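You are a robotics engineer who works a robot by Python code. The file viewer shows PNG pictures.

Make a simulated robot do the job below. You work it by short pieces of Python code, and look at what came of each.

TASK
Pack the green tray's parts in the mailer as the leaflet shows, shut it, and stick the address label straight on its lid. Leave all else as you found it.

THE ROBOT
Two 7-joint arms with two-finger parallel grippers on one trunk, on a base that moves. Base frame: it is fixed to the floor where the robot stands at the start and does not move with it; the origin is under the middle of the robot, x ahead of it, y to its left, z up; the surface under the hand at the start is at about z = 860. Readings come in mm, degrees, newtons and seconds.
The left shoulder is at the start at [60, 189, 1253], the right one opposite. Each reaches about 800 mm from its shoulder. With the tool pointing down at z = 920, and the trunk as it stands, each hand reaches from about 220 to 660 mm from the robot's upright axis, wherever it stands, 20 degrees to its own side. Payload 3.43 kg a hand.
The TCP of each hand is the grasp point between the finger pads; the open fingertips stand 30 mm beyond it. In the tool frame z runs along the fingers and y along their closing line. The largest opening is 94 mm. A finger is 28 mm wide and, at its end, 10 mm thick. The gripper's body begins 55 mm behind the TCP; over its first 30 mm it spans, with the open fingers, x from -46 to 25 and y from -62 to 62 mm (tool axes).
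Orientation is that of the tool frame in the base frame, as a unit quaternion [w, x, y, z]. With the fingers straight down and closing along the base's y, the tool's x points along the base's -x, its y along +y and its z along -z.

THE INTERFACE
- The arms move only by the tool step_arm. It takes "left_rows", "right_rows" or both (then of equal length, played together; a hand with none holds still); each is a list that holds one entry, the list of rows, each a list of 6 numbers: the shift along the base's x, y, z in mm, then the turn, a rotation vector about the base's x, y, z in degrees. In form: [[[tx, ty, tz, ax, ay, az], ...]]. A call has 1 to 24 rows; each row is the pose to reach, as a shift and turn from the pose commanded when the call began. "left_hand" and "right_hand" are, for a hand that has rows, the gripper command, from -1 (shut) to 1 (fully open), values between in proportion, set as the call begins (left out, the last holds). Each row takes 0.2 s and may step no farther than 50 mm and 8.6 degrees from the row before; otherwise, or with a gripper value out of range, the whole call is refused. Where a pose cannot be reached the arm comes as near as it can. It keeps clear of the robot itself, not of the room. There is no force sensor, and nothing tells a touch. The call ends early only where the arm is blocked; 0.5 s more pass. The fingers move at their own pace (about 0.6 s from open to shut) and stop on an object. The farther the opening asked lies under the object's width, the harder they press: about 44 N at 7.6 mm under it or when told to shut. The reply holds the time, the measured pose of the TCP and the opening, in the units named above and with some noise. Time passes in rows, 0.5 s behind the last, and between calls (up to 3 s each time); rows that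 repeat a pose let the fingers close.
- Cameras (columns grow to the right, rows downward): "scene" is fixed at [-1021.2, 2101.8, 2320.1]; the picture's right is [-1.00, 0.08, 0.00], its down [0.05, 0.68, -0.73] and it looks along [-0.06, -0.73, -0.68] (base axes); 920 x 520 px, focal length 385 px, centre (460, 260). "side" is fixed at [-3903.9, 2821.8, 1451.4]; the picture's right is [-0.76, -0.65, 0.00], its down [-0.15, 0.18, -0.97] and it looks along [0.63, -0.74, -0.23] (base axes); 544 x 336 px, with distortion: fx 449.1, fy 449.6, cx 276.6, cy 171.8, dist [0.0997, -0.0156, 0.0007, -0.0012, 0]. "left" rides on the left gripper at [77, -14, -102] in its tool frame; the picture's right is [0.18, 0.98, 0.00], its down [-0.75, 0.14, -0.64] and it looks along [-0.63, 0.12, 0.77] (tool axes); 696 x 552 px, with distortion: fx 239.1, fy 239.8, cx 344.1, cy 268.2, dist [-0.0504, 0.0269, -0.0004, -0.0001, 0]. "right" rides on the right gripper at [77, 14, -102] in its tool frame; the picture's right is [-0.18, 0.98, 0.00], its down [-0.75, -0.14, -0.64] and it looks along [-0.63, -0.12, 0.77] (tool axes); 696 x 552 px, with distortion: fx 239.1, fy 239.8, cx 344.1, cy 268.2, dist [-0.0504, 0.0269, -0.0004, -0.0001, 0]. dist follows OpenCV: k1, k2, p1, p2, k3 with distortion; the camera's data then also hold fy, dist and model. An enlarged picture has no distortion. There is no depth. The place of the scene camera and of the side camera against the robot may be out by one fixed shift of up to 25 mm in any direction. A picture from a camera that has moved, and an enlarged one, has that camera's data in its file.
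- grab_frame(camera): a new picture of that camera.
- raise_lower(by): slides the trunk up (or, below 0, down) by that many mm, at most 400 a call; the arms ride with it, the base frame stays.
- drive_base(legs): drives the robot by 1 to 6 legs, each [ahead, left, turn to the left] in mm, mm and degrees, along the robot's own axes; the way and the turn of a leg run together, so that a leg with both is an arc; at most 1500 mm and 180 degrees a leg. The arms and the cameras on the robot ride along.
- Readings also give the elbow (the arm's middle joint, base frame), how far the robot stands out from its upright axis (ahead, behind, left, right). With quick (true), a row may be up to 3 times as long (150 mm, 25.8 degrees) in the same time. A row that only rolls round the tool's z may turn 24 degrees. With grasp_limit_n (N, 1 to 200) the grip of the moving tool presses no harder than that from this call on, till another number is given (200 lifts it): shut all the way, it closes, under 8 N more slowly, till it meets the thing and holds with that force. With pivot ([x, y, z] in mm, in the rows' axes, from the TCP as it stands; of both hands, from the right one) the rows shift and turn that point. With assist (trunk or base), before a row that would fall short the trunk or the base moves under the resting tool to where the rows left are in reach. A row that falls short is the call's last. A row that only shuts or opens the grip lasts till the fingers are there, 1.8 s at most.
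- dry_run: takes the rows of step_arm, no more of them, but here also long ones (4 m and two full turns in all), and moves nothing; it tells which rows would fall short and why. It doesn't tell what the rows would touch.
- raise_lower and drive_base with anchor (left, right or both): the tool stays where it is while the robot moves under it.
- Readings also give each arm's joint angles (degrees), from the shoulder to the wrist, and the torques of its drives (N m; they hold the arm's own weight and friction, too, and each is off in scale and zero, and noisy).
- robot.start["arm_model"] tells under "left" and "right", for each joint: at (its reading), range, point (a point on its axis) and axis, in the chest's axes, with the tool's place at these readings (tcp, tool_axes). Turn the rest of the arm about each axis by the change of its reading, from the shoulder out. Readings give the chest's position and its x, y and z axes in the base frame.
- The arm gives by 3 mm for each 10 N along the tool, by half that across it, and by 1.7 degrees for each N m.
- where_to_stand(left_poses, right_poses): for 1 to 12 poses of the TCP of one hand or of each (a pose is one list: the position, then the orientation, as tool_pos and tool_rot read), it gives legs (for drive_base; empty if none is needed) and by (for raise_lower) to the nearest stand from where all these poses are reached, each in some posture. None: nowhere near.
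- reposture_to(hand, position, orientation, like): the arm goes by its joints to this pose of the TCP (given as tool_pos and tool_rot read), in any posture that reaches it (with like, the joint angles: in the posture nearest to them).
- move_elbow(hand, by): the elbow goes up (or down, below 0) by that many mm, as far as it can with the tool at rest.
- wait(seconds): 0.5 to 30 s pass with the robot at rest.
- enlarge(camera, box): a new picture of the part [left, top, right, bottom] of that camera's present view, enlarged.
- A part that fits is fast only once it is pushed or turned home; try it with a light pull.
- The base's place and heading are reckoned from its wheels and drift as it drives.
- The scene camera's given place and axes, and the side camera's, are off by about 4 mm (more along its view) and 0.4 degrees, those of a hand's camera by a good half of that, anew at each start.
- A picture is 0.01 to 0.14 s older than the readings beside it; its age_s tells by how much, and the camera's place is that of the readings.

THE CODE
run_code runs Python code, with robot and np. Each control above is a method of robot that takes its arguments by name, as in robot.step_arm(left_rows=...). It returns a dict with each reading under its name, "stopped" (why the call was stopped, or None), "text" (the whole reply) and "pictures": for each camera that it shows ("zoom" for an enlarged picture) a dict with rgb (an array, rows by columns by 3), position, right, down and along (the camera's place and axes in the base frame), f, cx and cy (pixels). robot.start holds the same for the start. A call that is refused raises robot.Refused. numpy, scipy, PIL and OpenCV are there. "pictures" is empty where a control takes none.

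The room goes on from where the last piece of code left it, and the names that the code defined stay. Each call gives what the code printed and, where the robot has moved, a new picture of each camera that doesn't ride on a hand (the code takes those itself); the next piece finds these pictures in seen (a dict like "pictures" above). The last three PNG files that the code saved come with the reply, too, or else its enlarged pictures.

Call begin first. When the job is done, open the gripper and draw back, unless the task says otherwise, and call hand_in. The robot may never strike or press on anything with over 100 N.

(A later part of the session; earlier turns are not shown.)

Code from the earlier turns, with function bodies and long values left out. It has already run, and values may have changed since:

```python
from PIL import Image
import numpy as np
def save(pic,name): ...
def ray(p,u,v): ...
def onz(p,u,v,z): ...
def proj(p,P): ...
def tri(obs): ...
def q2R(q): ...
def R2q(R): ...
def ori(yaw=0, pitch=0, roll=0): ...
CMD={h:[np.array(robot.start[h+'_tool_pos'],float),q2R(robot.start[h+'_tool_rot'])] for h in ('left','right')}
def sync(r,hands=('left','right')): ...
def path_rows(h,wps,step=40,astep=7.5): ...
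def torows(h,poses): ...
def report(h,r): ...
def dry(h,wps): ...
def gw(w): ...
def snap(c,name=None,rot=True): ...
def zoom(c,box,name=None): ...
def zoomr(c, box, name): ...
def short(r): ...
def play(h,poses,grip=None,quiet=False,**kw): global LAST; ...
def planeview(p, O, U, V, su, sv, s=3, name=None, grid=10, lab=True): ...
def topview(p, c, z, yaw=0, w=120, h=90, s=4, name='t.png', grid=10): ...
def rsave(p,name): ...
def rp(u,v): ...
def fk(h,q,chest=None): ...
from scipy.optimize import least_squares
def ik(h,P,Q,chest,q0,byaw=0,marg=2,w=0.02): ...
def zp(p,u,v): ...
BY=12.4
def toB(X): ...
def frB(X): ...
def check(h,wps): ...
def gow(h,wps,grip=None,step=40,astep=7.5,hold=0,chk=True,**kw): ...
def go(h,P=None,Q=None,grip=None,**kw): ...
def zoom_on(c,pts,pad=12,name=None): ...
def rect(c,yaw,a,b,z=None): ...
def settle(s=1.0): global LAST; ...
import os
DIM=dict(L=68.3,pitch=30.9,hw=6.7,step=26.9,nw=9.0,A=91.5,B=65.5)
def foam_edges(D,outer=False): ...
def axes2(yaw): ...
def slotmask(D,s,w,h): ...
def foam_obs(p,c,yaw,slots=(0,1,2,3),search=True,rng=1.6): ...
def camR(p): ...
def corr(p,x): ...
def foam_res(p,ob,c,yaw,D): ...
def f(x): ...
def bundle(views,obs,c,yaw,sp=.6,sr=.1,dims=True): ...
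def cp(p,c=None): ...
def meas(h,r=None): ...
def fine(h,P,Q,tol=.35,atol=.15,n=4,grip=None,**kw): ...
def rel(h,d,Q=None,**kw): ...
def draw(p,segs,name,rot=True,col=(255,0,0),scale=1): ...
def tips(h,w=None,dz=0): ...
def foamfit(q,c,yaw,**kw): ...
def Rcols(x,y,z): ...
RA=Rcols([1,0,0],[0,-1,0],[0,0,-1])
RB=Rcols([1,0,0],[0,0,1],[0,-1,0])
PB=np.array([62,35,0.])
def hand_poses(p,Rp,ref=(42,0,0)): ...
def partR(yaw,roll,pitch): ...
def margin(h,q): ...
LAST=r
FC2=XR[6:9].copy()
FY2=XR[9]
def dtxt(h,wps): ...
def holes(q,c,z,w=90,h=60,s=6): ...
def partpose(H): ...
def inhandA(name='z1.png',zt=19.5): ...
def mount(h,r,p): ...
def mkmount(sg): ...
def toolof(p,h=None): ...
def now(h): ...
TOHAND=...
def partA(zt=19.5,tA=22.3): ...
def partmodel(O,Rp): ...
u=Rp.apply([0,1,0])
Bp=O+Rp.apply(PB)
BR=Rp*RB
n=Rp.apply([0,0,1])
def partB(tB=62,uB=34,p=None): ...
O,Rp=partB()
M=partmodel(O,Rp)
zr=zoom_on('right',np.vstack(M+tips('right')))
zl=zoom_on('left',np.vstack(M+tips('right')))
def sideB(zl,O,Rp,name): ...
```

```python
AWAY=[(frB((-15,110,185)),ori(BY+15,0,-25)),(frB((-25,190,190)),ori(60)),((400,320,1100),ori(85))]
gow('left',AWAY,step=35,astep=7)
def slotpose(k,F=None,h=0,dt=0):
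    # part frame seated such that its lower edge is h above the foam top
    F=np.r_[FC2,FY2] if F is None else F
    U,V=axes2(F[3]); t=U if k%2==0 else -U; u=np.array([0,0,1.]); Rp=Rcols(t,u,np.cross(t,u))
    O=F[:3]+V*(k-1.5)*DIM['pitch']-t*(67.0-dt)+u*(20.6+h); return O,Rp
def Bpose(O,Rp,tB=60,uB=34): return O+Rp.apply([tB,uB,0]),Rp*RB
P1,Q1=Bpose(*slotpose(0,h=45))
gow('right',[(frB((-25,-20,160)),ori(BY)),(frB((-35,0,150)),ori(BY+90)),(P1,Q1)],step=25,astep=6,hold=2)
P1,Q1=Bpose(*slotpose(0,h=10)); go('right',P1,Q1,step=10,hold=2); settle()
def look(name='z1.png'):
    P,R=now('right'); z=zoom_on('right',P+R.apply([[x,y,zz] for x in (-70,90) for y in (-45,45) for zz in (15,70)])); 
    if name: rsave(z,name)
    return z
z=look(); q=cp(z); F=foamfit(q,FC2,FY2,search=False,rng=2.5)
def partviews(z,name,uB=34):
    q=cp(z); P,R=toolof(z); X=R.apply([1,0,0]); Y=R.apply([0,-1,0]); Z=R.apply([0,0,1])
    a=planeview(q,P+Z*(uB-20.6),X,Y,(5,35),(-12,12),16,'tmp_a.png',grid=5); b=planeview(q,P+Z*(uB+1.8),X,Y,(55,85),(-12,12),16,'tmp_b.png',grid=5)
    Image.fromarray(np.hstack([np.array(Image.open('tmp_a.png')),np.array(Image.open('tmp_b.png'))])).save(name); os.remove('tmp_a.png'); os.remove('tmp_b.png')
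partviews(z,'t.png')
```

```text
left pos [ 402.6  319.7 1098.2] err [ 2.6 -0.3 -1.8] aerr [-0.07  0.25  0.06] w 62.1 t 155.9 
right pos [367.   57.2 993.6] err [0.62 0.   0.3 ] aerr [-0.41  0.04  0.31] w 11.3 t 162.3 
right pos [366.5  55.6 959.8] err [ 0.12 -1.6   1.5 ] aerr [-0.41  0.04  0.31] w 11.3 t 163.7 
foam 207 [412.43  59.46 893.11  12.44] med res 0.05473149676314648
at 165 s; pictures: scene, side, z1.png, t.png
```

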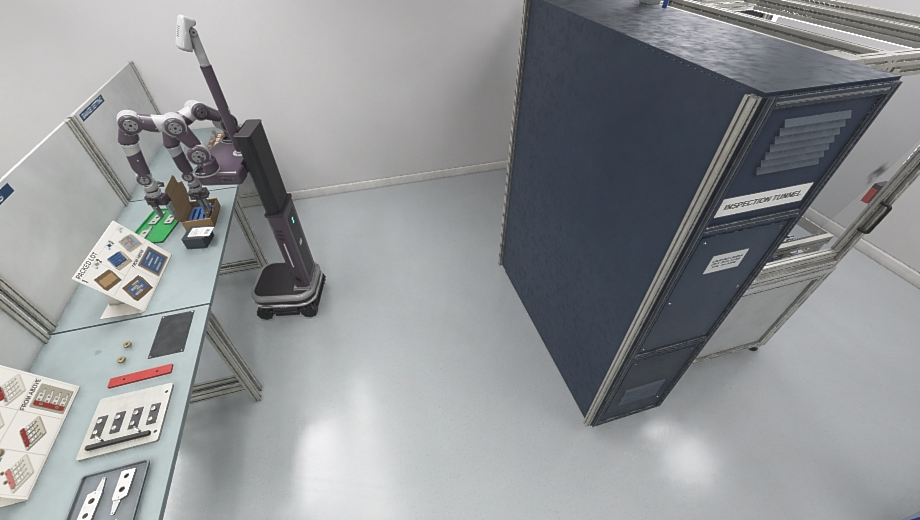

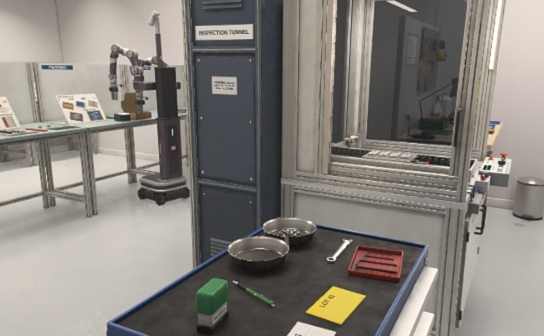

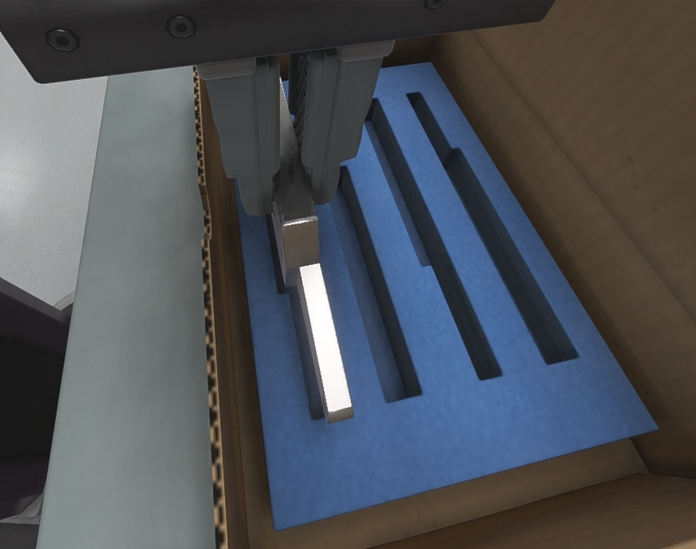

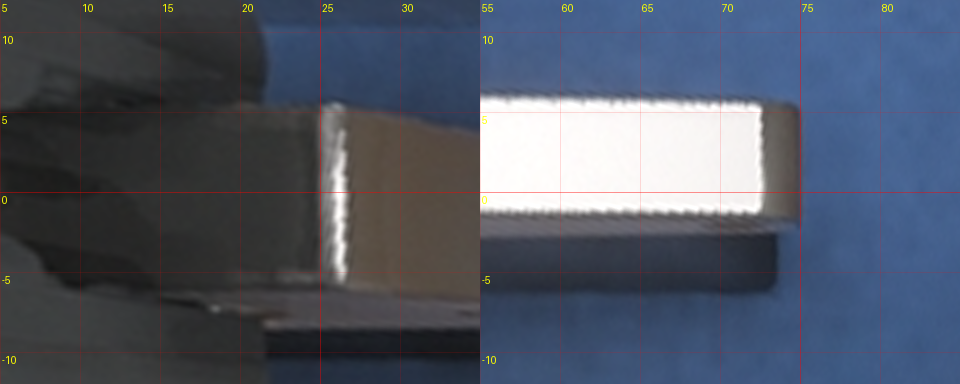

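```python
def align(k,h,tB,uB=34,nB=0.25,n=3,tol=.2,dt=0.2,slots=(0,1,2,3),move=True):
    global FC2,FY2
    for i in range(n+1):
        z=look(); q=cp(z); F=foamfit(q,FC2,FY2,search=False,rng=2.5,slots=slots); FC2=F[:3].copy(); FY2=F[3]
        P,R=toolof(z); O,Rp=slotpose(k,F,h,dt)
        Pd=O+Rp.apply([tB,uB,-nB]); Rd=Rp*RB
        # compare at the part's lower edge
        low=np.array([0,0,uB+20.6]); e=(Pd+Rd.apply(low))-(P+R.apply(low)); a=Rd*R.inv()
        ep=Rp.inv().apply(e); ap=np.degrees(Rp.inv().apply(a.as_rotvec()))
        print('  err t,u,n',ep,'ang',ap)
        if (abs(ep[0])<tol and abs(ep[2])<tol and abs(ap[1])<.15 and abs(ep[1])<1) or i==n or not move: return z
        assert np.linalg.norm(e)<12
        play('right',[(CMD['right'][0]+Pd-P,a*CMD['right'][1])]*4,quiet=True); settle(.5)
z=align(0,4,59.0)
```

```text
foam 215 [412.42  59.46 893.12  12.44] med res 0.050382828148382686
  err t,u,n [-2.11 -7.4   1.34] ang [ 0.18 -0.22 -0.26]
foam 203 [411.46  59.25 892.61  12.4 ] med res 0.042698471081180855
  err t,u,n [-0.25  0.27 -0.21] ang [0.01 0.28 0.18]
foam 214 [411.22  58.83 892.13  12.4 ] med res 0.04954259074001044
  err t,u,n [0.64 0.21 0.17] ang [-0.21 -0.26  0.04]
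foam 224 [411.84  59.06 893.18  12.36] med res 0.06229068419587236
  err t,u,n [ 0.3  -0.16 -0.23] ang [0.06 0.08 0.04]
at 169 s; pictures: scene, side, z1.png
```

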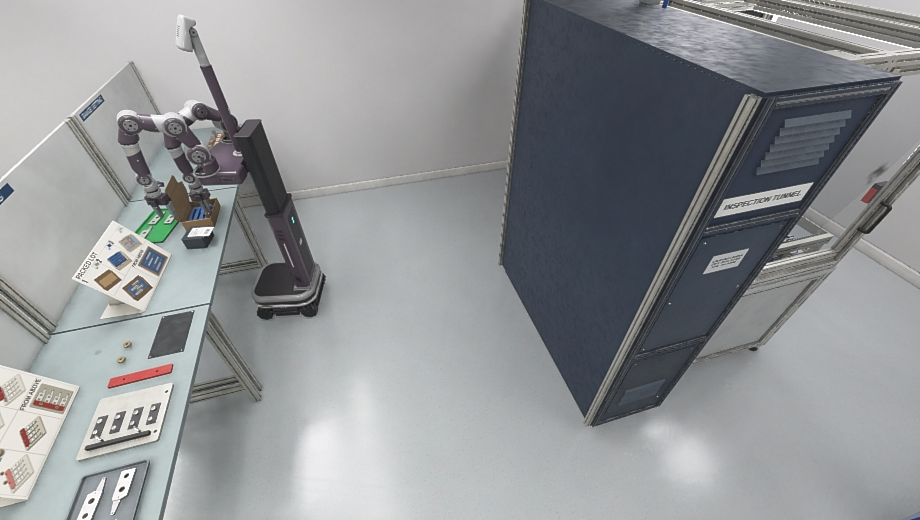

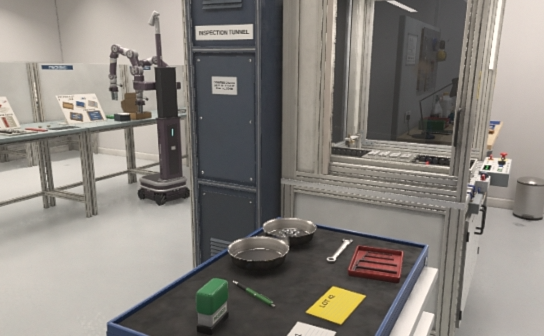

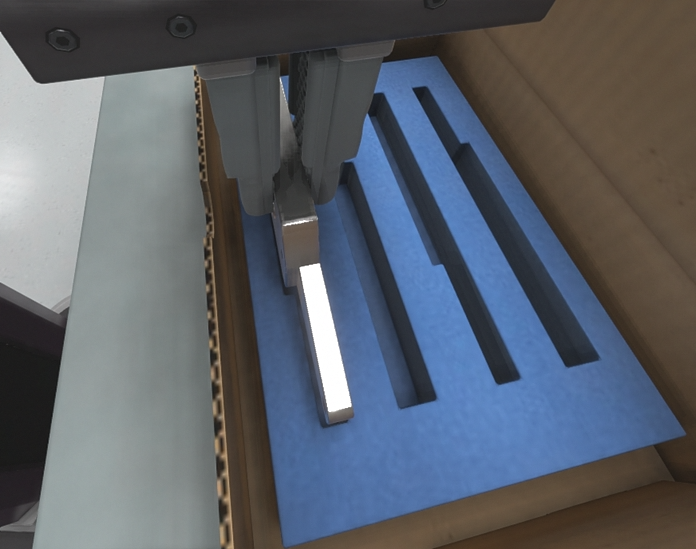

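```python
def state(k,tB,uB=34,nB=.25,slots=(0,1,2,3),name='z1.png'):
    global FC2,FY2
    z=look(name); q=cp(z); o,d=foam_obs(q,FC2,FY2,search=False,rng=2.5,slots=slots)
    s=least_squares(lambda y:foam_res(q,o,y[:3],y[3],DIM),np.r_[FC2,FY2],loss='cauchy',f_scale=.15); F=s.x; FC2=F[:3].copy(); FY2=F[3]
    P,R=toolof(z); O,Rp=slotpose(k,F,0,0); e=Rp.inv().apply(P+R.apply([0,nB,uB+20.6])-O)-[tB,-20.6,0]
    print('  part t,h,n',e,'foam',F,len(o),'tq',LAST['right_joint torques'][:6]); return e,Rp,z
for dz in (-3,-3,-3):
    rel('right',[0,0,dz],step=1.5,hold=2,quiet=True); e,Rp,z=state(0,59.0,slots=(1,2,3))
```

```text
part t,h,n [ 0.67  1.54 -0.26] foam [413.05  59.37 893.57  12.38] 197 tq [-0.53, -12.46, -6.53, -0.38, 0.07, 0.04]
  part t,h,n [ 0.52 -1.92 -0.02] foam [411.51  60.29 892.46  12.46] 192 tq [-0.61, -12.74, -6.34, -0.56, 0.07, 0.06]
  part t,h,n [ 0.23 -4.21 -0.11] foam [411.49  60.11 893.35  12.33] 197 tq [-0.58, -12.35, -6.39, -0.38, 0.07, 0.04]
at 172 s; pictures: scene, side, z1.png
```

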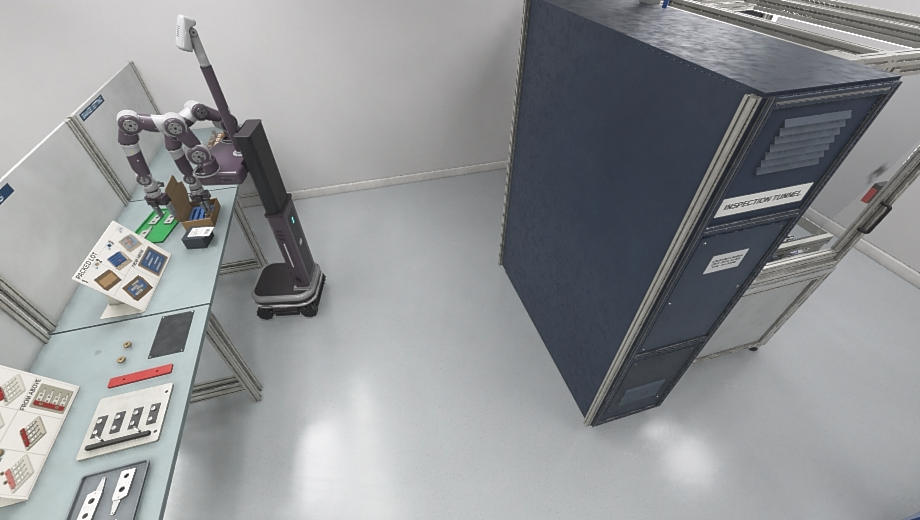

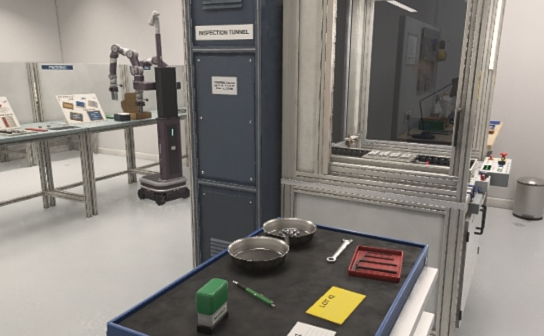

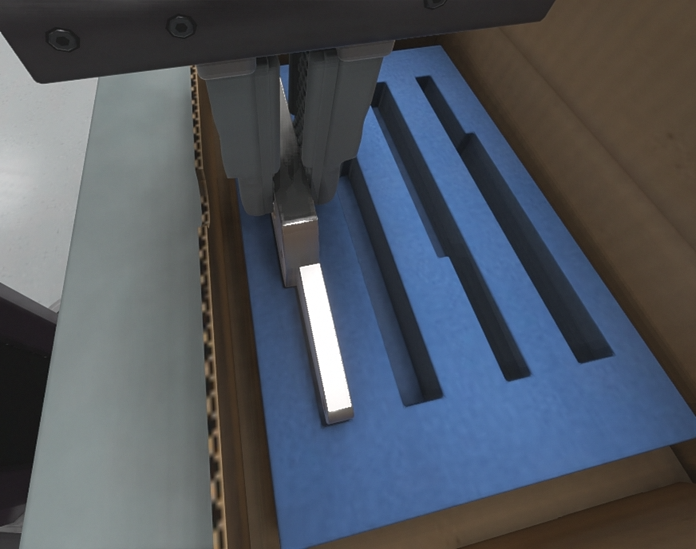

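```python
def descend(k,tB,uB=34,hmin=-24,slots=(0,1,2,3),first=3):
    t0=np.array(LAST['right_joint torques']); e,Rp,z=state(k,tB,uB,slots=slots)
    for i in range(14):
        dz=-3 if e[1]>-15 else -1.5
        c=Rp.apply([np.clip(-(e[0]-0.1),-.6,.6)*.6,0,np.clip(-e[2],-.6,.6)*.6])
        rel('right',c+[0,0,dz],step=1.6,hold=2,quiet=True); e,Rp,z=state(k,tB,uB,slots=slots)
        dq=np.array(LAST['right_joint torques'])-t0
        if dq[1]+dq[2]>2.0 or e[1]<hmin: print('stop',dq); break
    return e
e=descend(0,59.0,slots=(1,2,3))
```

```text
part t,h,n [ 0.23 -4.2  -0.11] foam [411.49  60.12 893.35  12.35] 203 tq [-0.58, -12.35, -6.39, -0.38, 0.07, 0.04]
  part t,h,n [ 0.02 -7.86  0.1 ] foam [411.92  59.43 892.71  12.43] 201 tq [-0.73, -12.45, -6.47, -0.49, 0.06, 0.08]
  part t,h,n [ -0.11 -10.42   0.25] foam [412.1   59.33 892.16  12.45] 196 tq [-0.48, -12.44, -6.47, -0.34, 0.05, 0.06]
  part t,h,n [  0.   -13.53  -0.21] foam [412.86  59.86 893.31  12.49] 192 tq [-0.85, -12.17, -6.28, -0.36, 0.07, 0.07]
  part t,h,n [  0.46 -16.18   0.1 ] foam [413.34  59.55 893.02  12.58] 202 tq [-0.56, -12.16, -6.31, -0.35, 0.08, 0.02]
  part t,h,n [ -0.64 -18.34  -0.09] foam [413.68  58.78 892.25  12.58] 202 tq [-0.3, -12.88, -5.96, -0.71, 0.07, 0.05]
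  part t,h,n [  0.11 -18.91   0.17] foam [412.81  58.35 892.41  12.58] 202 tq [-0.84, -12.27, -6.42, -0.38, 0.1, 0.02]
  part t,h,n [  0.37 -20.34  -0.08] foam [412.69  59.56 893.36  12.56] 204 tq [-0.38, -12.36, -5.86, -0.74, 0.04, -0.09]
  part t,h,n [  0.37 -20.44  -0.13] foam [413.85  60.02 893.57  12.48] 195 tq [-0.44, -11.29, -4.94, -0.93, 0.03, 0.1]
stop [ 0.14  1.06  1.45 -0.55 -0.04  0.06 -0.03]
at 178 s; pictures: scene, side, z1.png
```

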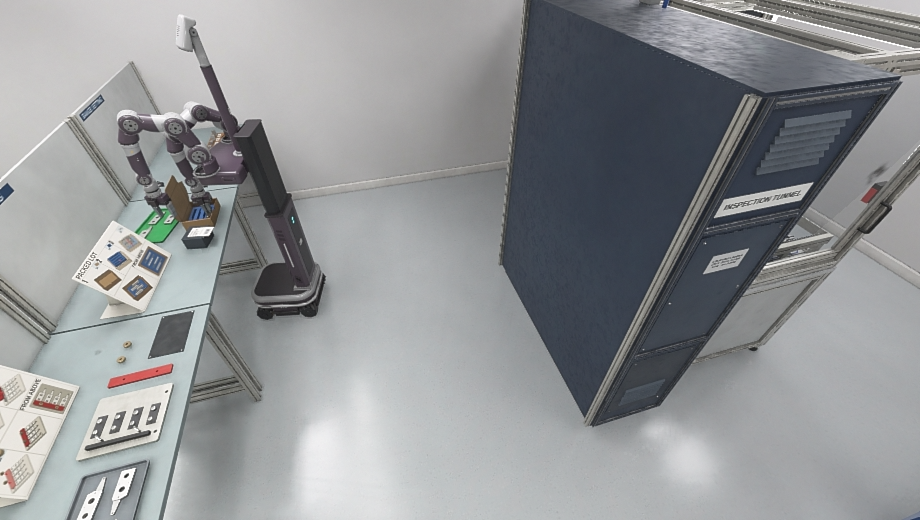

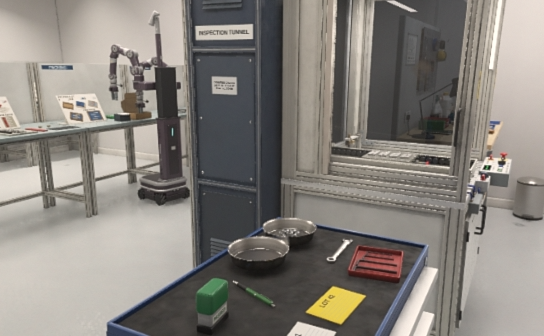

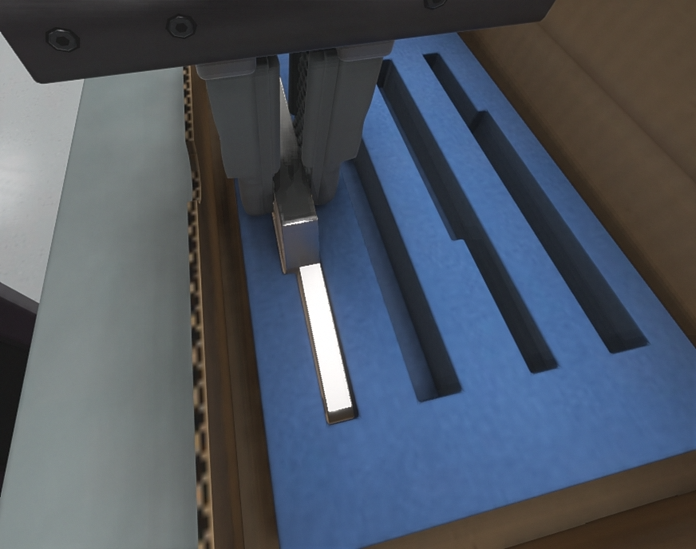

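```python
def release():
    rel('right',[0,0,0.8],grip=gw(18),hold=3); rel('right',[0,0,24],step=6,quiet=True); rel('right',[0,0,55],step=20,hold=1); settle(.5)
    return zoom_on('right',rect(FC2,FY2,110,80),name='z1.png')
z=release()
PARK=(frB((-10,-200,170)),ori(BY))
gow('right',[(frB((-25,-60,165)),ori(60)),PARK],grip=gw(36))
gow('left',[((480,330,1120),ori(90)),((600,310,1080),ori(90)),((686,250,990),ori(91.5)),((686,248,935),ori(91.5))],grip=gw(62),step=30,hold=1); settle()
T=zoom_on('left',rect((687,210,876),0,75,40),name='z2.png')
O,t,yw=partpose(holes(cp(T),(687,205),877.2,h=35)); print(toolof(T)[0])
```

```text
right pos [365.7  59.  925.8] err [0.81 0.54 0.61] aerr [-0.11  0.04  0.19] w 17.6 t 179.2 
right pos [ 367.    58.9 1003.5] err [ 2.11  0.44 -0.69] aerr [-0.11  0.04  0.19] w 17.6 t 181.5 
right pos [ 444.8 -140.5 1028.9] err [ 0.92 -0.82 -1.1 ] aerr [0.1  0.13 0.23] w 36.8 t 185.2 
left pos [688.7 246.8 933. ] err [ 2.7 -1.2 -2. ] aerr [-0.08  0.24 -0.04] w 62.1 t 188.9 
blunt [688.49 267.14 877.2 ] yaw 91.48784103744752 spacing 42.059585140350165
[690.35 247.7  932.92]
at 190 s; pictures: scene, side, z1.png, z2.png
```

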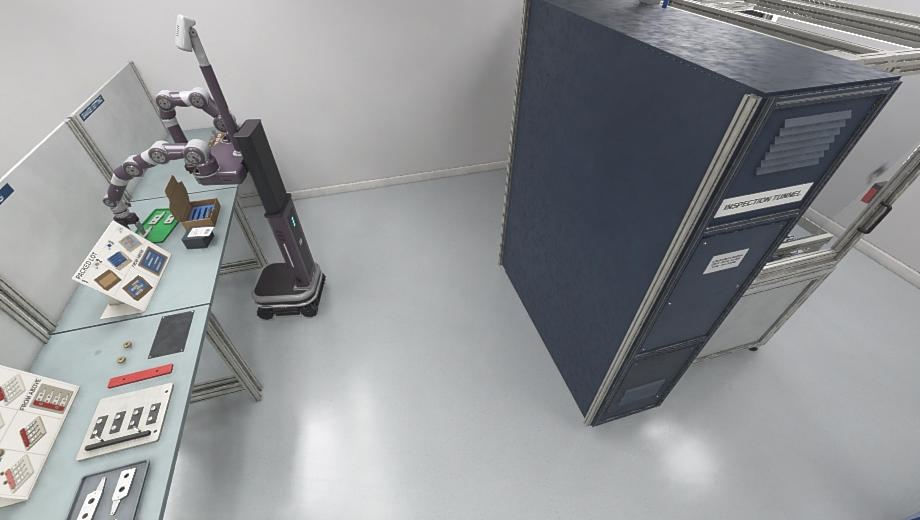

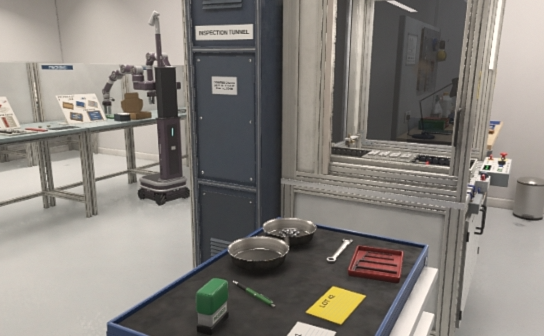

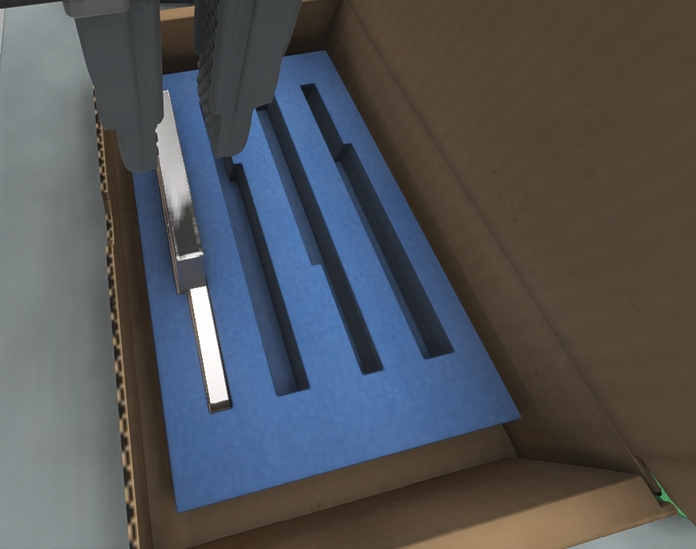

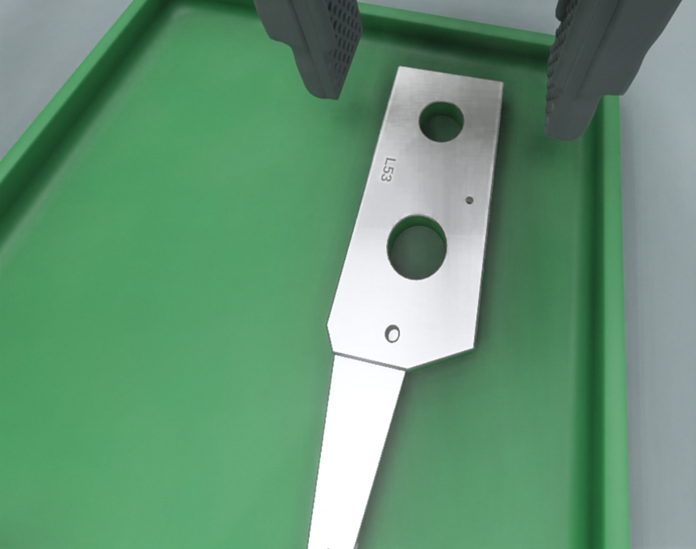

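```python
def pick(c,w=56):
    T=zoom_on('left',rect((c[0],c[1],876),0,75,40),name=None); q=cp(T)
    H=holes(q,c,877.2,h=35); L=np.linalg.norm(H[0][0]-H[1][0]); zt=q['position'][2]-(q['position'][2]-877.2)*42.4/L
    print('ztop',zt); assert abs(zt-877)<3.5
    O,t,yw=partpose(holes(q,c,zt,h=35)); P,R=toolof(T); G=O+t*22.3; G[2]=zt+19.3
    d=G-P; Q=ori(yw)*R.inv()*CMD['left'][1]
    rel('left',[d[0],d[1],-8],Q,grip=gw(w),hold=3,quiet=True)
    rel('left',[0,0,d[2]+8+5],step=8,hold=1,quiet=True); t0=np.array(LAST['left_joint torques'])
    rel('left',[0,0,-5],step=2.5,hold=2); print(np.array(LAST['left_joint torques'])-t0)
    rel('left',[0,0,0],grip=-1,hold=4); assert 39<LAST['left_gripper_width']<43
    rel('left',[0,0,25],step=6,hold=2)
def inhandA(name='t.png',zt=19.5):
    P,R=now('left'); pts=P+R.apply([[x,y,zt] for x in (-30,120) for y in (-30,30)])
    z=zoom_on('left',pts); q=cp(z)
    planeview(q,P+R.apply([0,0,zt]),R.apply([1,0,0]),R.apply([0,-1,0]),(-40,125),(-40,40),6,name); return z
pick((687,205)); z=inhandA()
```

```text
ztop 875.8898538130744
blunt [688.33 267.57 875.89] yaw 91.5008381406618 spacing 42.389196089321345
left pos [687.2 245.3 897.4] err [ 2.64 -0.27  0.13] aerr [-0.23  0.3   0.08] w 56.1 t 193.5 
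[ 0.12 -0.14 -0.07  0.13  0.07  0.01 -0.03]
left pos [687.5 245.4 897.2] err [ 2.94 -0.17 -0.07] aerr [-0.23  0.14  0.  ] w 41.4 t 194.9 
left pos [687.  246.6 920. ] err [ 2.44  1.03 -2.27] aerr [ 0.09  0.3  -0.16] w 41.4 t 196.4
at 196 s; pictures: scene, side, t.png
```

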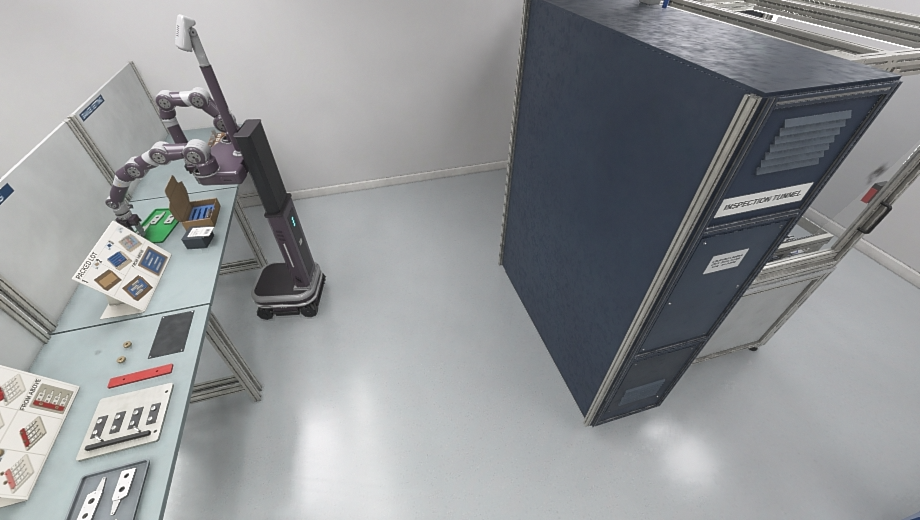

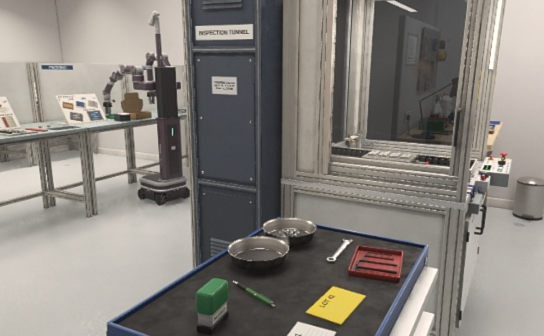

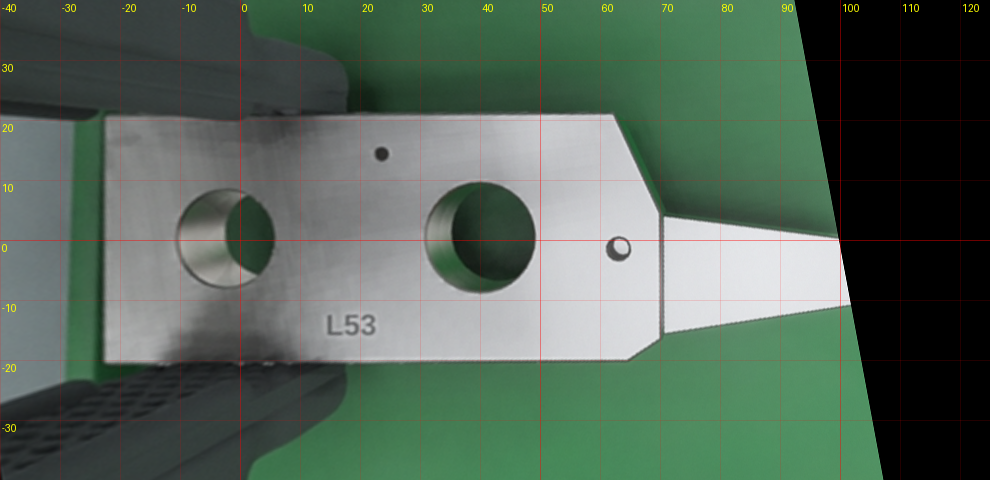

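```python
def meet(tA=22.5):
    O,Rp=partA(tA=tA); u=Rp.apply([0,1,0]); n=Rp.apply([0,0,1])
    gow('right',[(frB((-15,-140,190)),ori(BY,0,20)),(O+Rp.apply(PB)+u*45,Rp*RB)],grip=gw(36),step=30,astep=6,hold=2); settle(.5)
    O,Rp=partA(tA=tA); P,R=now('right'); d=O+Rp.apply([61,33.3,-1.1])-P
    rel('right',d,step=8,hold=3); settle(.5)
    O,Rp=partA(tA=tA); M=partmodel(O,Rp)
    zr=zoom_on('right',np.vstack(M+tips('right'))); draw(cp(zr),M,'z1.png')
    zl=zoom_on('left',np.vstack(M+tips('right'))); draw(cp(zl),M+tips('right'),'z2.png')
    print(Rp.inv().apply(now('right')[0]-O)); return Rp
gow('left',[((680,250,990),ori(90))]+TOHAND,step=30,astep=6,hold=2); settle(.5)
Rp=meet()
```

```text
left pos [ 420.9   47.2 1010.1] err [ 2.67  0.36 -2.58] aerr [-0.06  0.21 -0.19] w 41.2 t 205.3 
right pos [ 400.1  -34.4 1051.5] err [ 1.01 -0.63  1.49] aerr [0.13 0.18 0.49] w 36.8 t 208.3 
right pos [ 392.4    1.3 1016.1] err [ 1.36  0.16 -0.15] aerr [0.15 0.03 0.55] w 36.8 t 211.4 
[61.71 33.36  0.99]
at 212 s; pictures: scene, side, z1.png, z2.png
```

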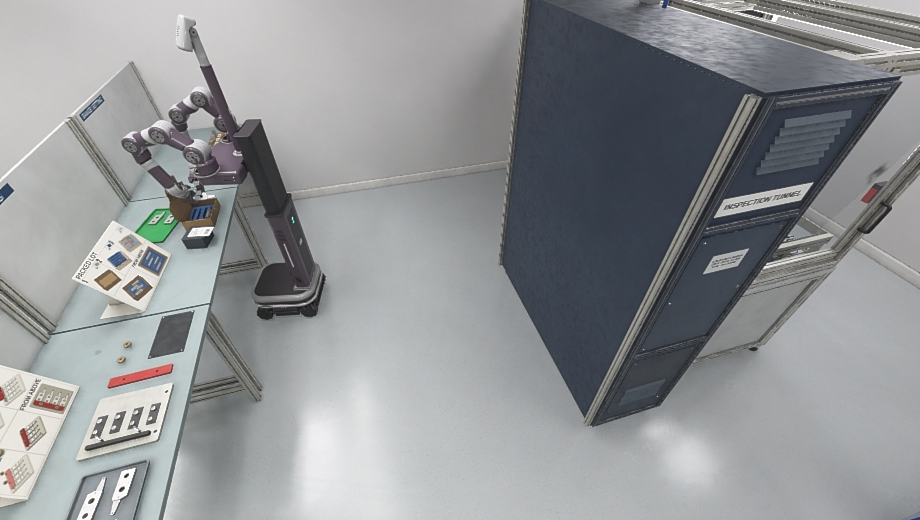

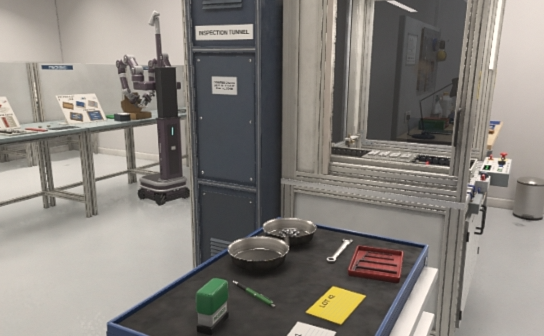

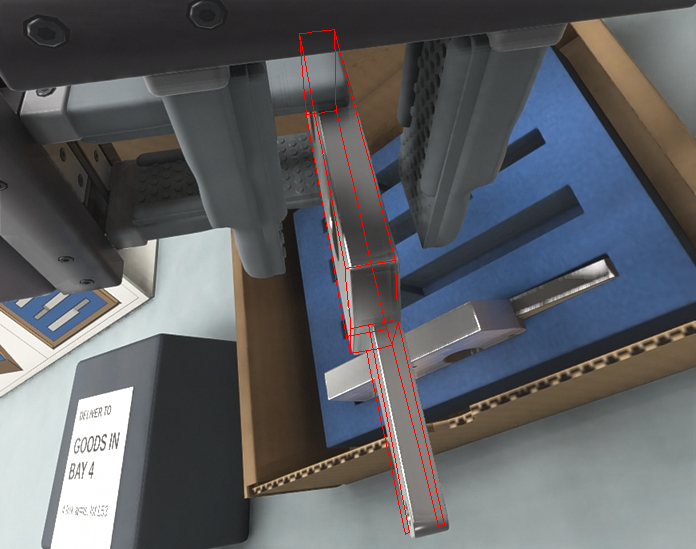

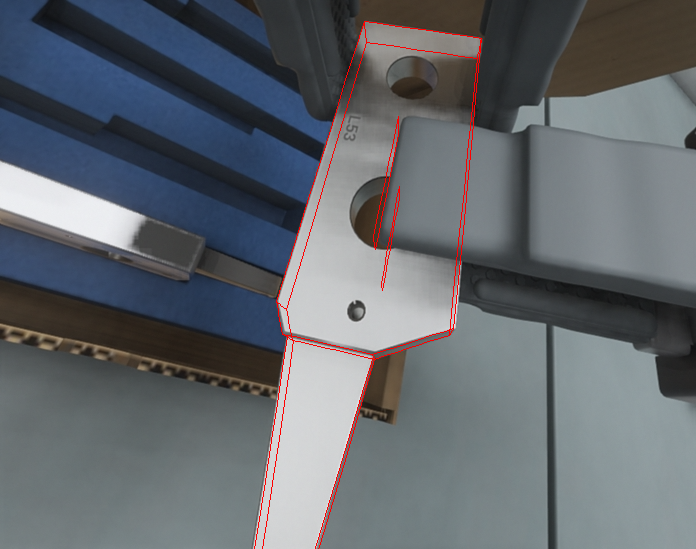

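```python
def handover(Rp,d=(0,0,0)):
    n=Rp.apply([0,0,1])
    rel('right',Rp.apply(d),hold=2,quiet=True)
    rel('right',[0,0,0],grip=-1,hold=4); assert 8<LAST['right_gripper_width']<13
    rel('left',[0,0,0],grip=gw(62),hold=3,quiet=True)
    rel('left',n*35,step=12,hold=2,quiet=True); settle(.5)
    O,Rq=partB(); zl=zoom_on('left',np.vstack(partmodel(O,Rq)+tips('right'))); sideB(zl,O,Rq,'t2.png')
    gow('left',AWAY,step=35,astep=7)
def hover(k,h=12):
    yw=BY+90 if k%2==0 else BY-90
    P1,Q1=Bpose(*slotpose(k,h=50))
    gow('right',[(frB((-25,-20,160)),ori(BY)),(frB((-35,0,155)),ori(yw)),(P1,Q1)],step=25,astep=6,hold=2)
    P1,Q1=Bpose(*slotpose(k,h=h)); go('right',P1,Q1,step=10,hold=2); settle()
    z=look(); foamfit(cp(z),FC2,FY2,search=False,rng=2.5); partviews(z,'t.png')
handover(Rp,(0,0.5,-2)); hover(1)
```

```text
right pos [ 393.     1.  1015.6] err [1.59 1.59 0.41] aerr [0.1  0.11 0.33] w 11.6 t 214.0 
left pos [ 403.5  319.6 1098.6] err [ 3.5 -0.4 -1.4] aerr [-0.15  0.33  0.06] w 61.9 t 220.2 
right pos [401.6  49.7 998.7] err [ 1.18 -0.18  0.53] aerr [ 0.25 -0.05  0.28] w 11.6 t 227.0 
right pos [402.3  48.5 959.5] err [ 1.88 -1.38 -0.67] aerr [0.3  0.2  0.44] w 11.6 t 228.3 
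foam 188 [412.6   58.83 893.02  12.57] med res 0.07454042811735917
at 229 s; pictures: scene, side, t2.png, z1.png, t.png
```

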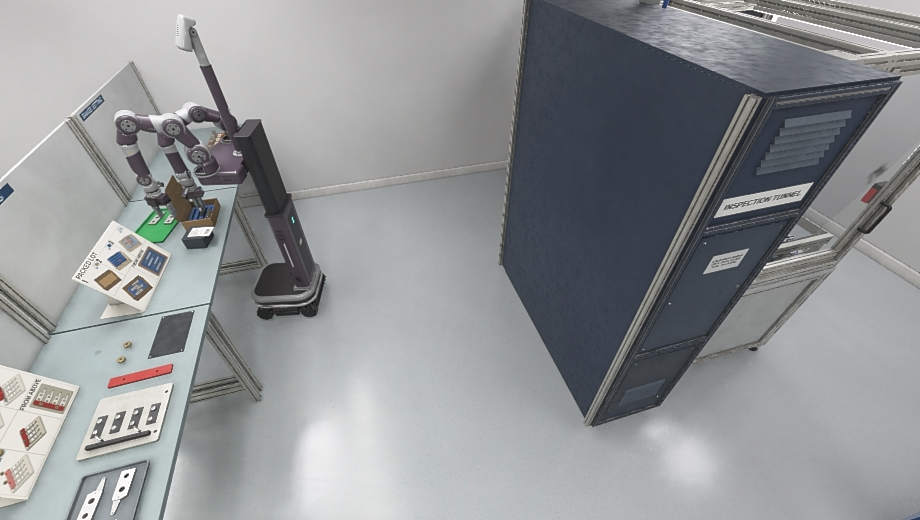

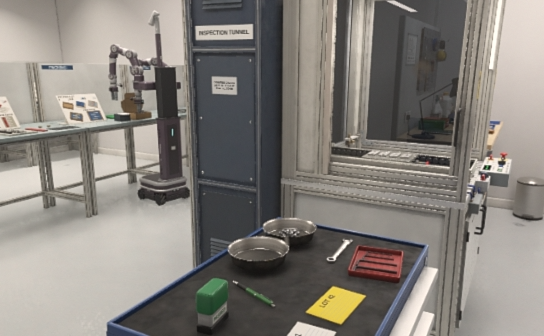

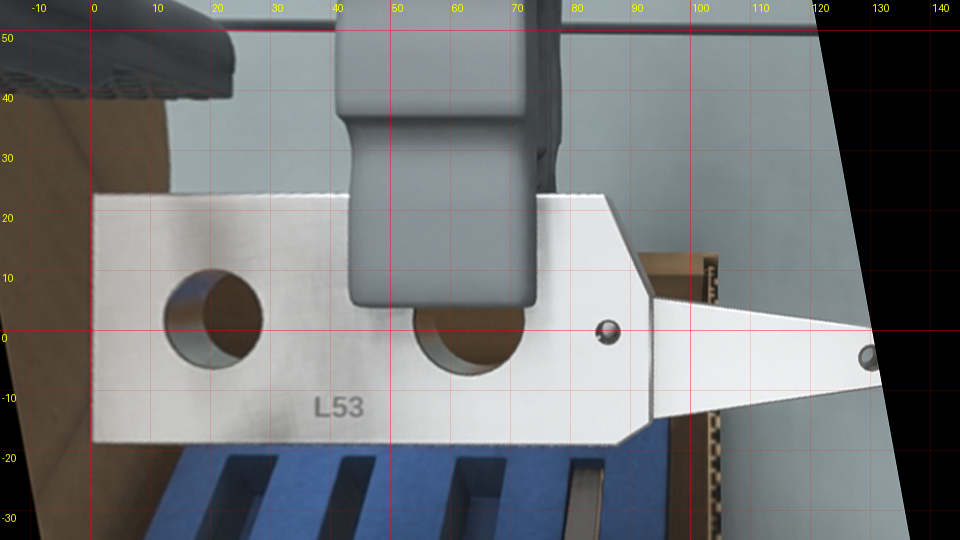

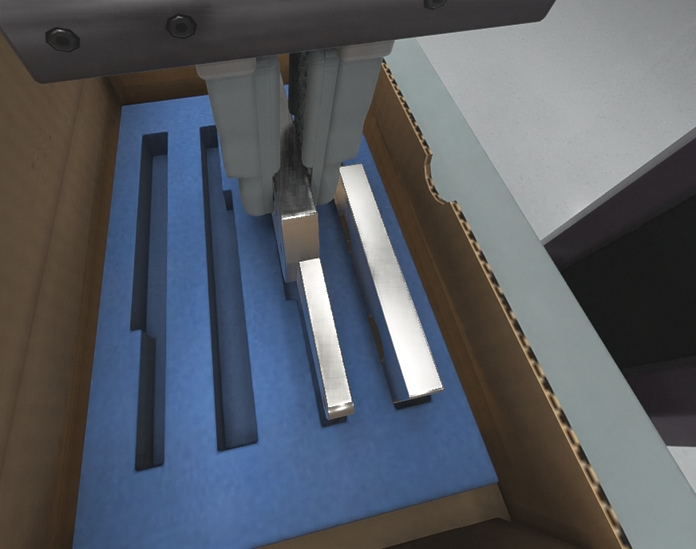

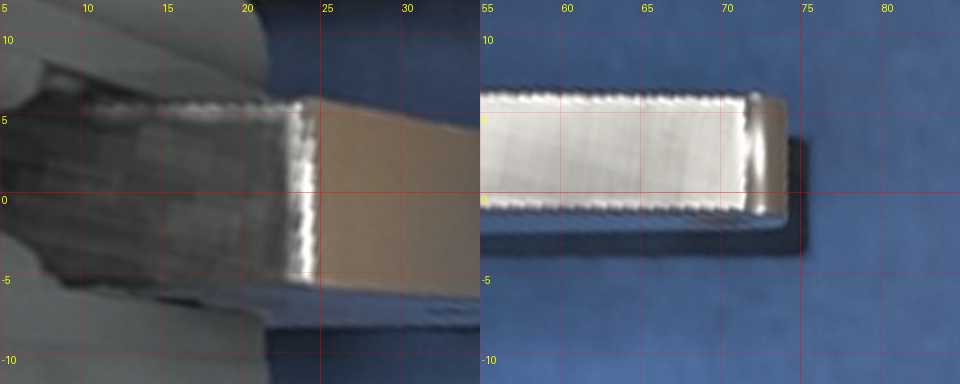

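```python
z=align(1,4,59.8,31.7,slots=(1,2,3),tol=.3)
e=descend(1,59.8,31.7,slots=(2,3))
```

```text
foam 183 [412.58  58.84 893.06  12.57] med res 0.0745619282151786
  err t,u,n [  1.04 -10.83  -1.52] ang [-0.04 -0.28 -0.24]
foam 166 [414.17  58.88 893.76  12.65] med res 0.07049937004261864
  err t,u,n [ 0.32 -0.03 -0.06] ang [-0.27  0.25  0.31]
foam 162 [412.85  59.87 891.46  12.58] med res 0.07128351171099467
  err t,u,n [ 0.05 -0.47 -0.27] ang [ 0.19  0.23 -0.09]
foam 163 [413.9   59.39 893.15  12.57] med res 0.07920536386138366
  err t,u,n [-0.05 -0.33 -0.29] ang [ 0.15 -0.27 -0.06]
  part t,h,n [0.26 4.12 0.35] foam [413.84  59.38 893.36  12.58] 161 tq [-0.74, -12.96, -6.37, -0.56, 0.05, 0.04]
  part t,h,n [ 0.13  0.82 -0.52] foam [412.47  59.69 892.93  12.61] 162 tq [-0.79, -13.14, -6.67, -0.44, 0.08, 0.05]
  part t,h,n [ 0.51 -1.8  -0.37] foam [412.84  59.37 892.15  12.58] 162 tq [-0.49, -13.11, -6.73, -0.48, 0.05, 0.08]
  part t,h,n [-0.07 -5.4   0.24] foam [412.67  60.17 893.77  12.61] 161 tq [-0.18, -13.41, -6.65, -0.42, 0.0, 0.13]
  part t,h,n [ 0.1  -7.97  0.14] foam [413.66  60.35 893.22  12.62] 157 tq [-0.49, -13.63, -6.24, -0.83, 0.07, 0.06]
  part t,h,n [  0.56 -11.05   0.31] foam [412.17  59.21 892.53  12.65] 158 tq [-0.55, -13.69, -6.33, -0.82, 0.07, 0.07]
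  part t,h,n [ -0.34 -13.79  -0.19] foam [412.37  59.55 893.24  12.65] 158 tq [-0.93, -12.42, -6.43, -0.45, 0.03, 0.05]
  part t,h,n [  0.36 -16.83   0.24] foam [412.52  59.43 892.86  12.67] 152 tq [-0.75, -12.53, -6.24, -0.43, 0.06, 0.06]
  part t,h,n [ -0.26 -18.11  -0.07] foam [413.51  60.01 893.8   12.7 ] 154 tq [-0.17, -13.2, -6.24, -0.86, -0.01, 0.13]
  part t,h,n [ -0.26 -19.82  -0.17] foam [412.6   59.65 894.54  12.72] 158 tq [-0.68, -13.5, -6.34, -0.71, 0.08, 0.06]
  part t,h,n [ -0.17 -20.75  -0.18] foam [413.88  60.72 893.08  12.61] 137 tq [-0.63, -13.01, -6.52, -0.26, 0.04, 0.04]
  part t,h,n [ -0.14 -20.7   -0.19] foam [413.92  60.77 892.84  12.61] 154 tq [-0.71, -11.42, -5.68, -0.31, 0.03, 0.24]
stop [ 0.03  1.54  0.69  0.25 -0.02  0.2  -0.02]
at 243 s; pictures: scene, side, z1.png
```

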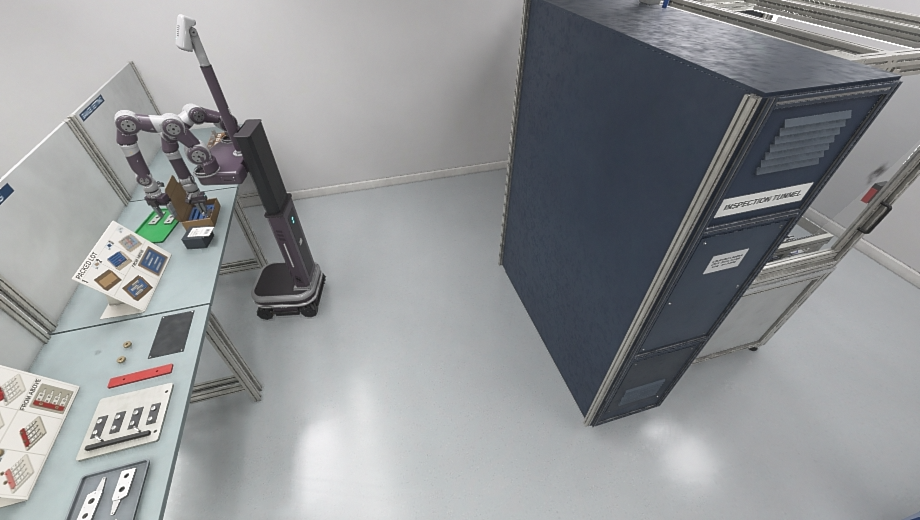

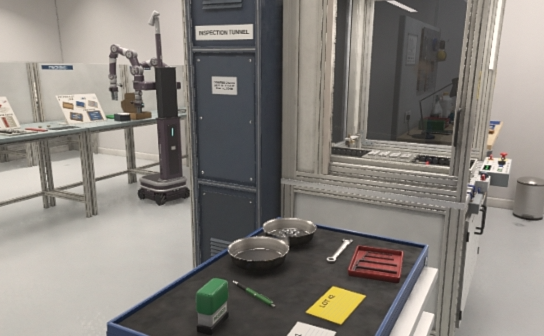

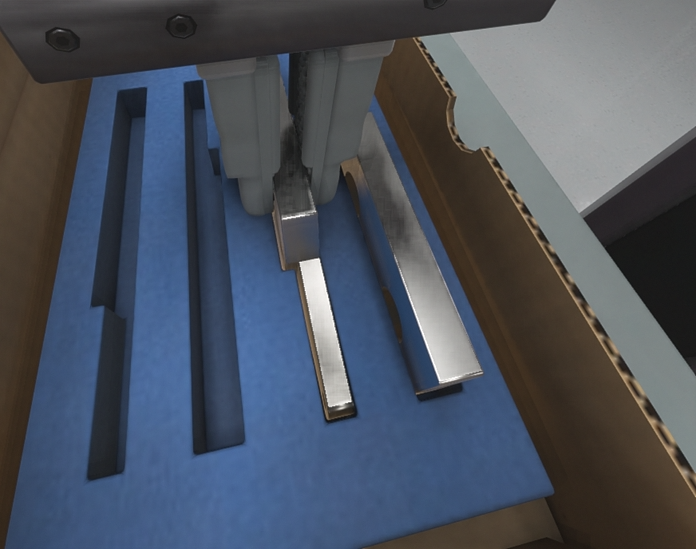

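```python
z=release()
gow('right',[(frB((-25,-10,165)),ori(-30)),PARK],grip=gw(36))
gow('left',[((480,330,1120),ori(90)),((600,310,1080),ori(90)),((612,220,1010),ori(90)),((606,100,990),ori(92)),((603,96,936),ori(92))],grip=gw(62),step=30,hold=1); settle()
T=zoom_on('left',rect((645,60,876),0,80,85),name='z2.png')
O,t,yw=partpose(holes(cp(T),(605,55),877.2,h=35)); print(toolof(T)[0],LAST['left_elbow'])
zoom('scene',[110,130,230,250],'z3.png')
```

```text
right pos [399.4  51.1 922.9] err [1.1  0.06 0.26] aerr [ 0.09 -0.12  0.4 ] w 17.5 t 244.0 
right pos [ 400.5   50.4 1001.6] err [ 2.2  -0.64 -0.04] aerr [ 0.09 -0.12  0.4 ] w 17.5 t 246.3 
right pos [ 445.3 -139.9 1029.6] err [ 1.42 -0.22 -0.4 ] aerr [0.   0.   0.23] w 36.3 t 250.0 
left pos [605.2  95.5 935.6] err [ 2.2 -0.5 -0.4] aerr [ 0.08  0.08 -0.38] w 61.9 t 254.3 
blunt [603.27 116.31 877.2 ] yaw 92.28834689740711 spacing 41.97323550390191
[605.99  95.63 934.94] [470.2, 122.2, 1378.1]
at 255 s; pictures: scene, side, z1.png, z2.png, z3.png
```

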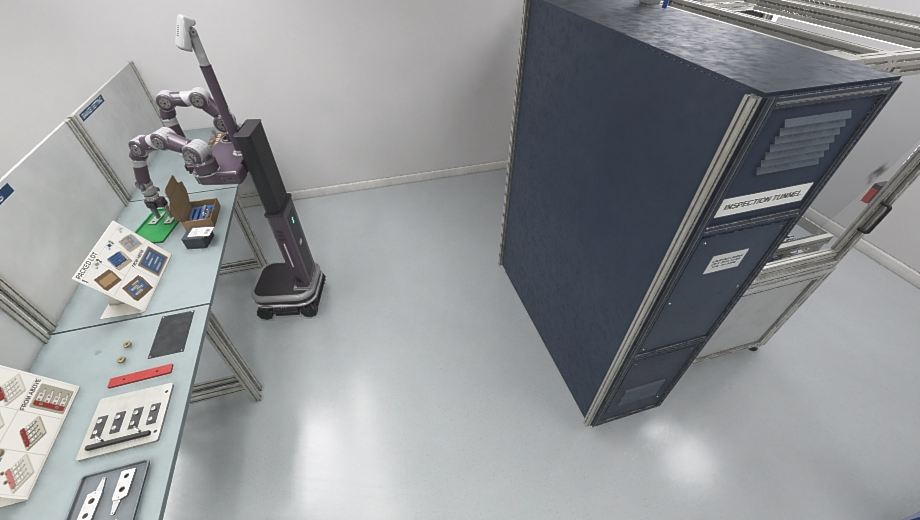

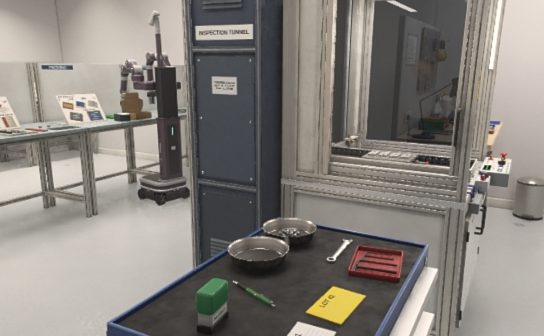

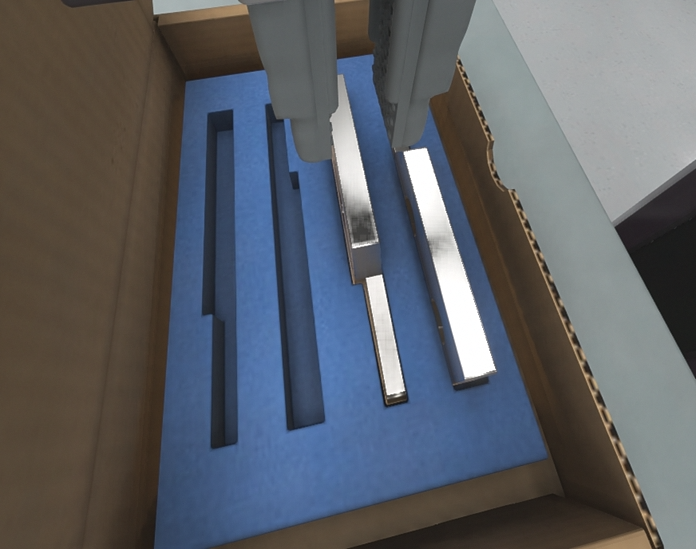

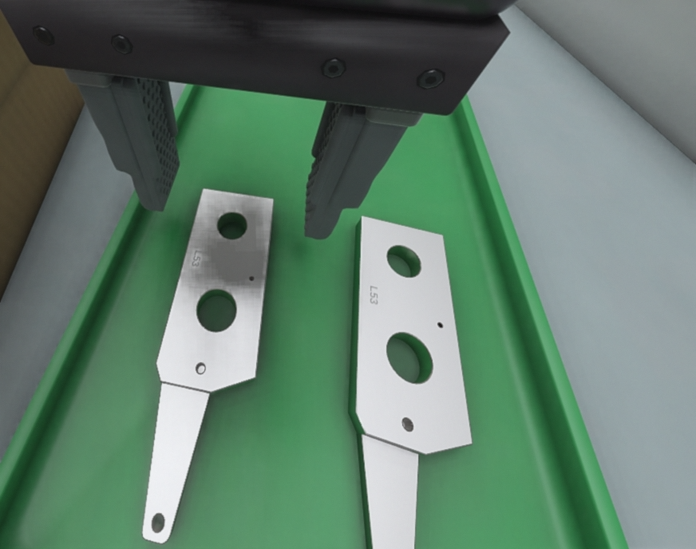

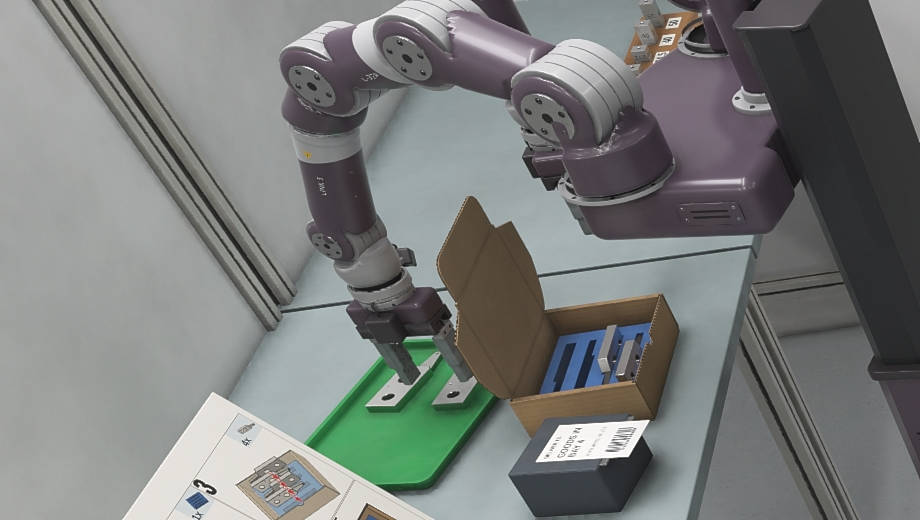

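```python
pick((605,55)); z=inhandA()
```

```text
ztop 876.0041047999816
blunt [603.13 116.78 876.  ] yaw 92.23138032284385 spacing 42.39309155937046
left pos [604.4  93.9 894.3] err [ 3.4  -0.98 -2.07] aerr [ 0.25  0.11 -0.19] w 55.9 t 258.4 
[ 0.24 -0.11  0.2   0.13  0.06 -0.01 -0.03]
left pos [604.4  93.8 894.4] err [ 3.4  -1.08 -1.97] aerr [ 0.25  0.27 -0.03] w 41.2 t 259.8 
left pos [604.   94.1 920.3] err [ 3.   -0.78 -1.07] aerr [ 0.25  0.27 -0.03] w 41.2 t 261.6
at 262 s; pictures: scene, side, t.png
```

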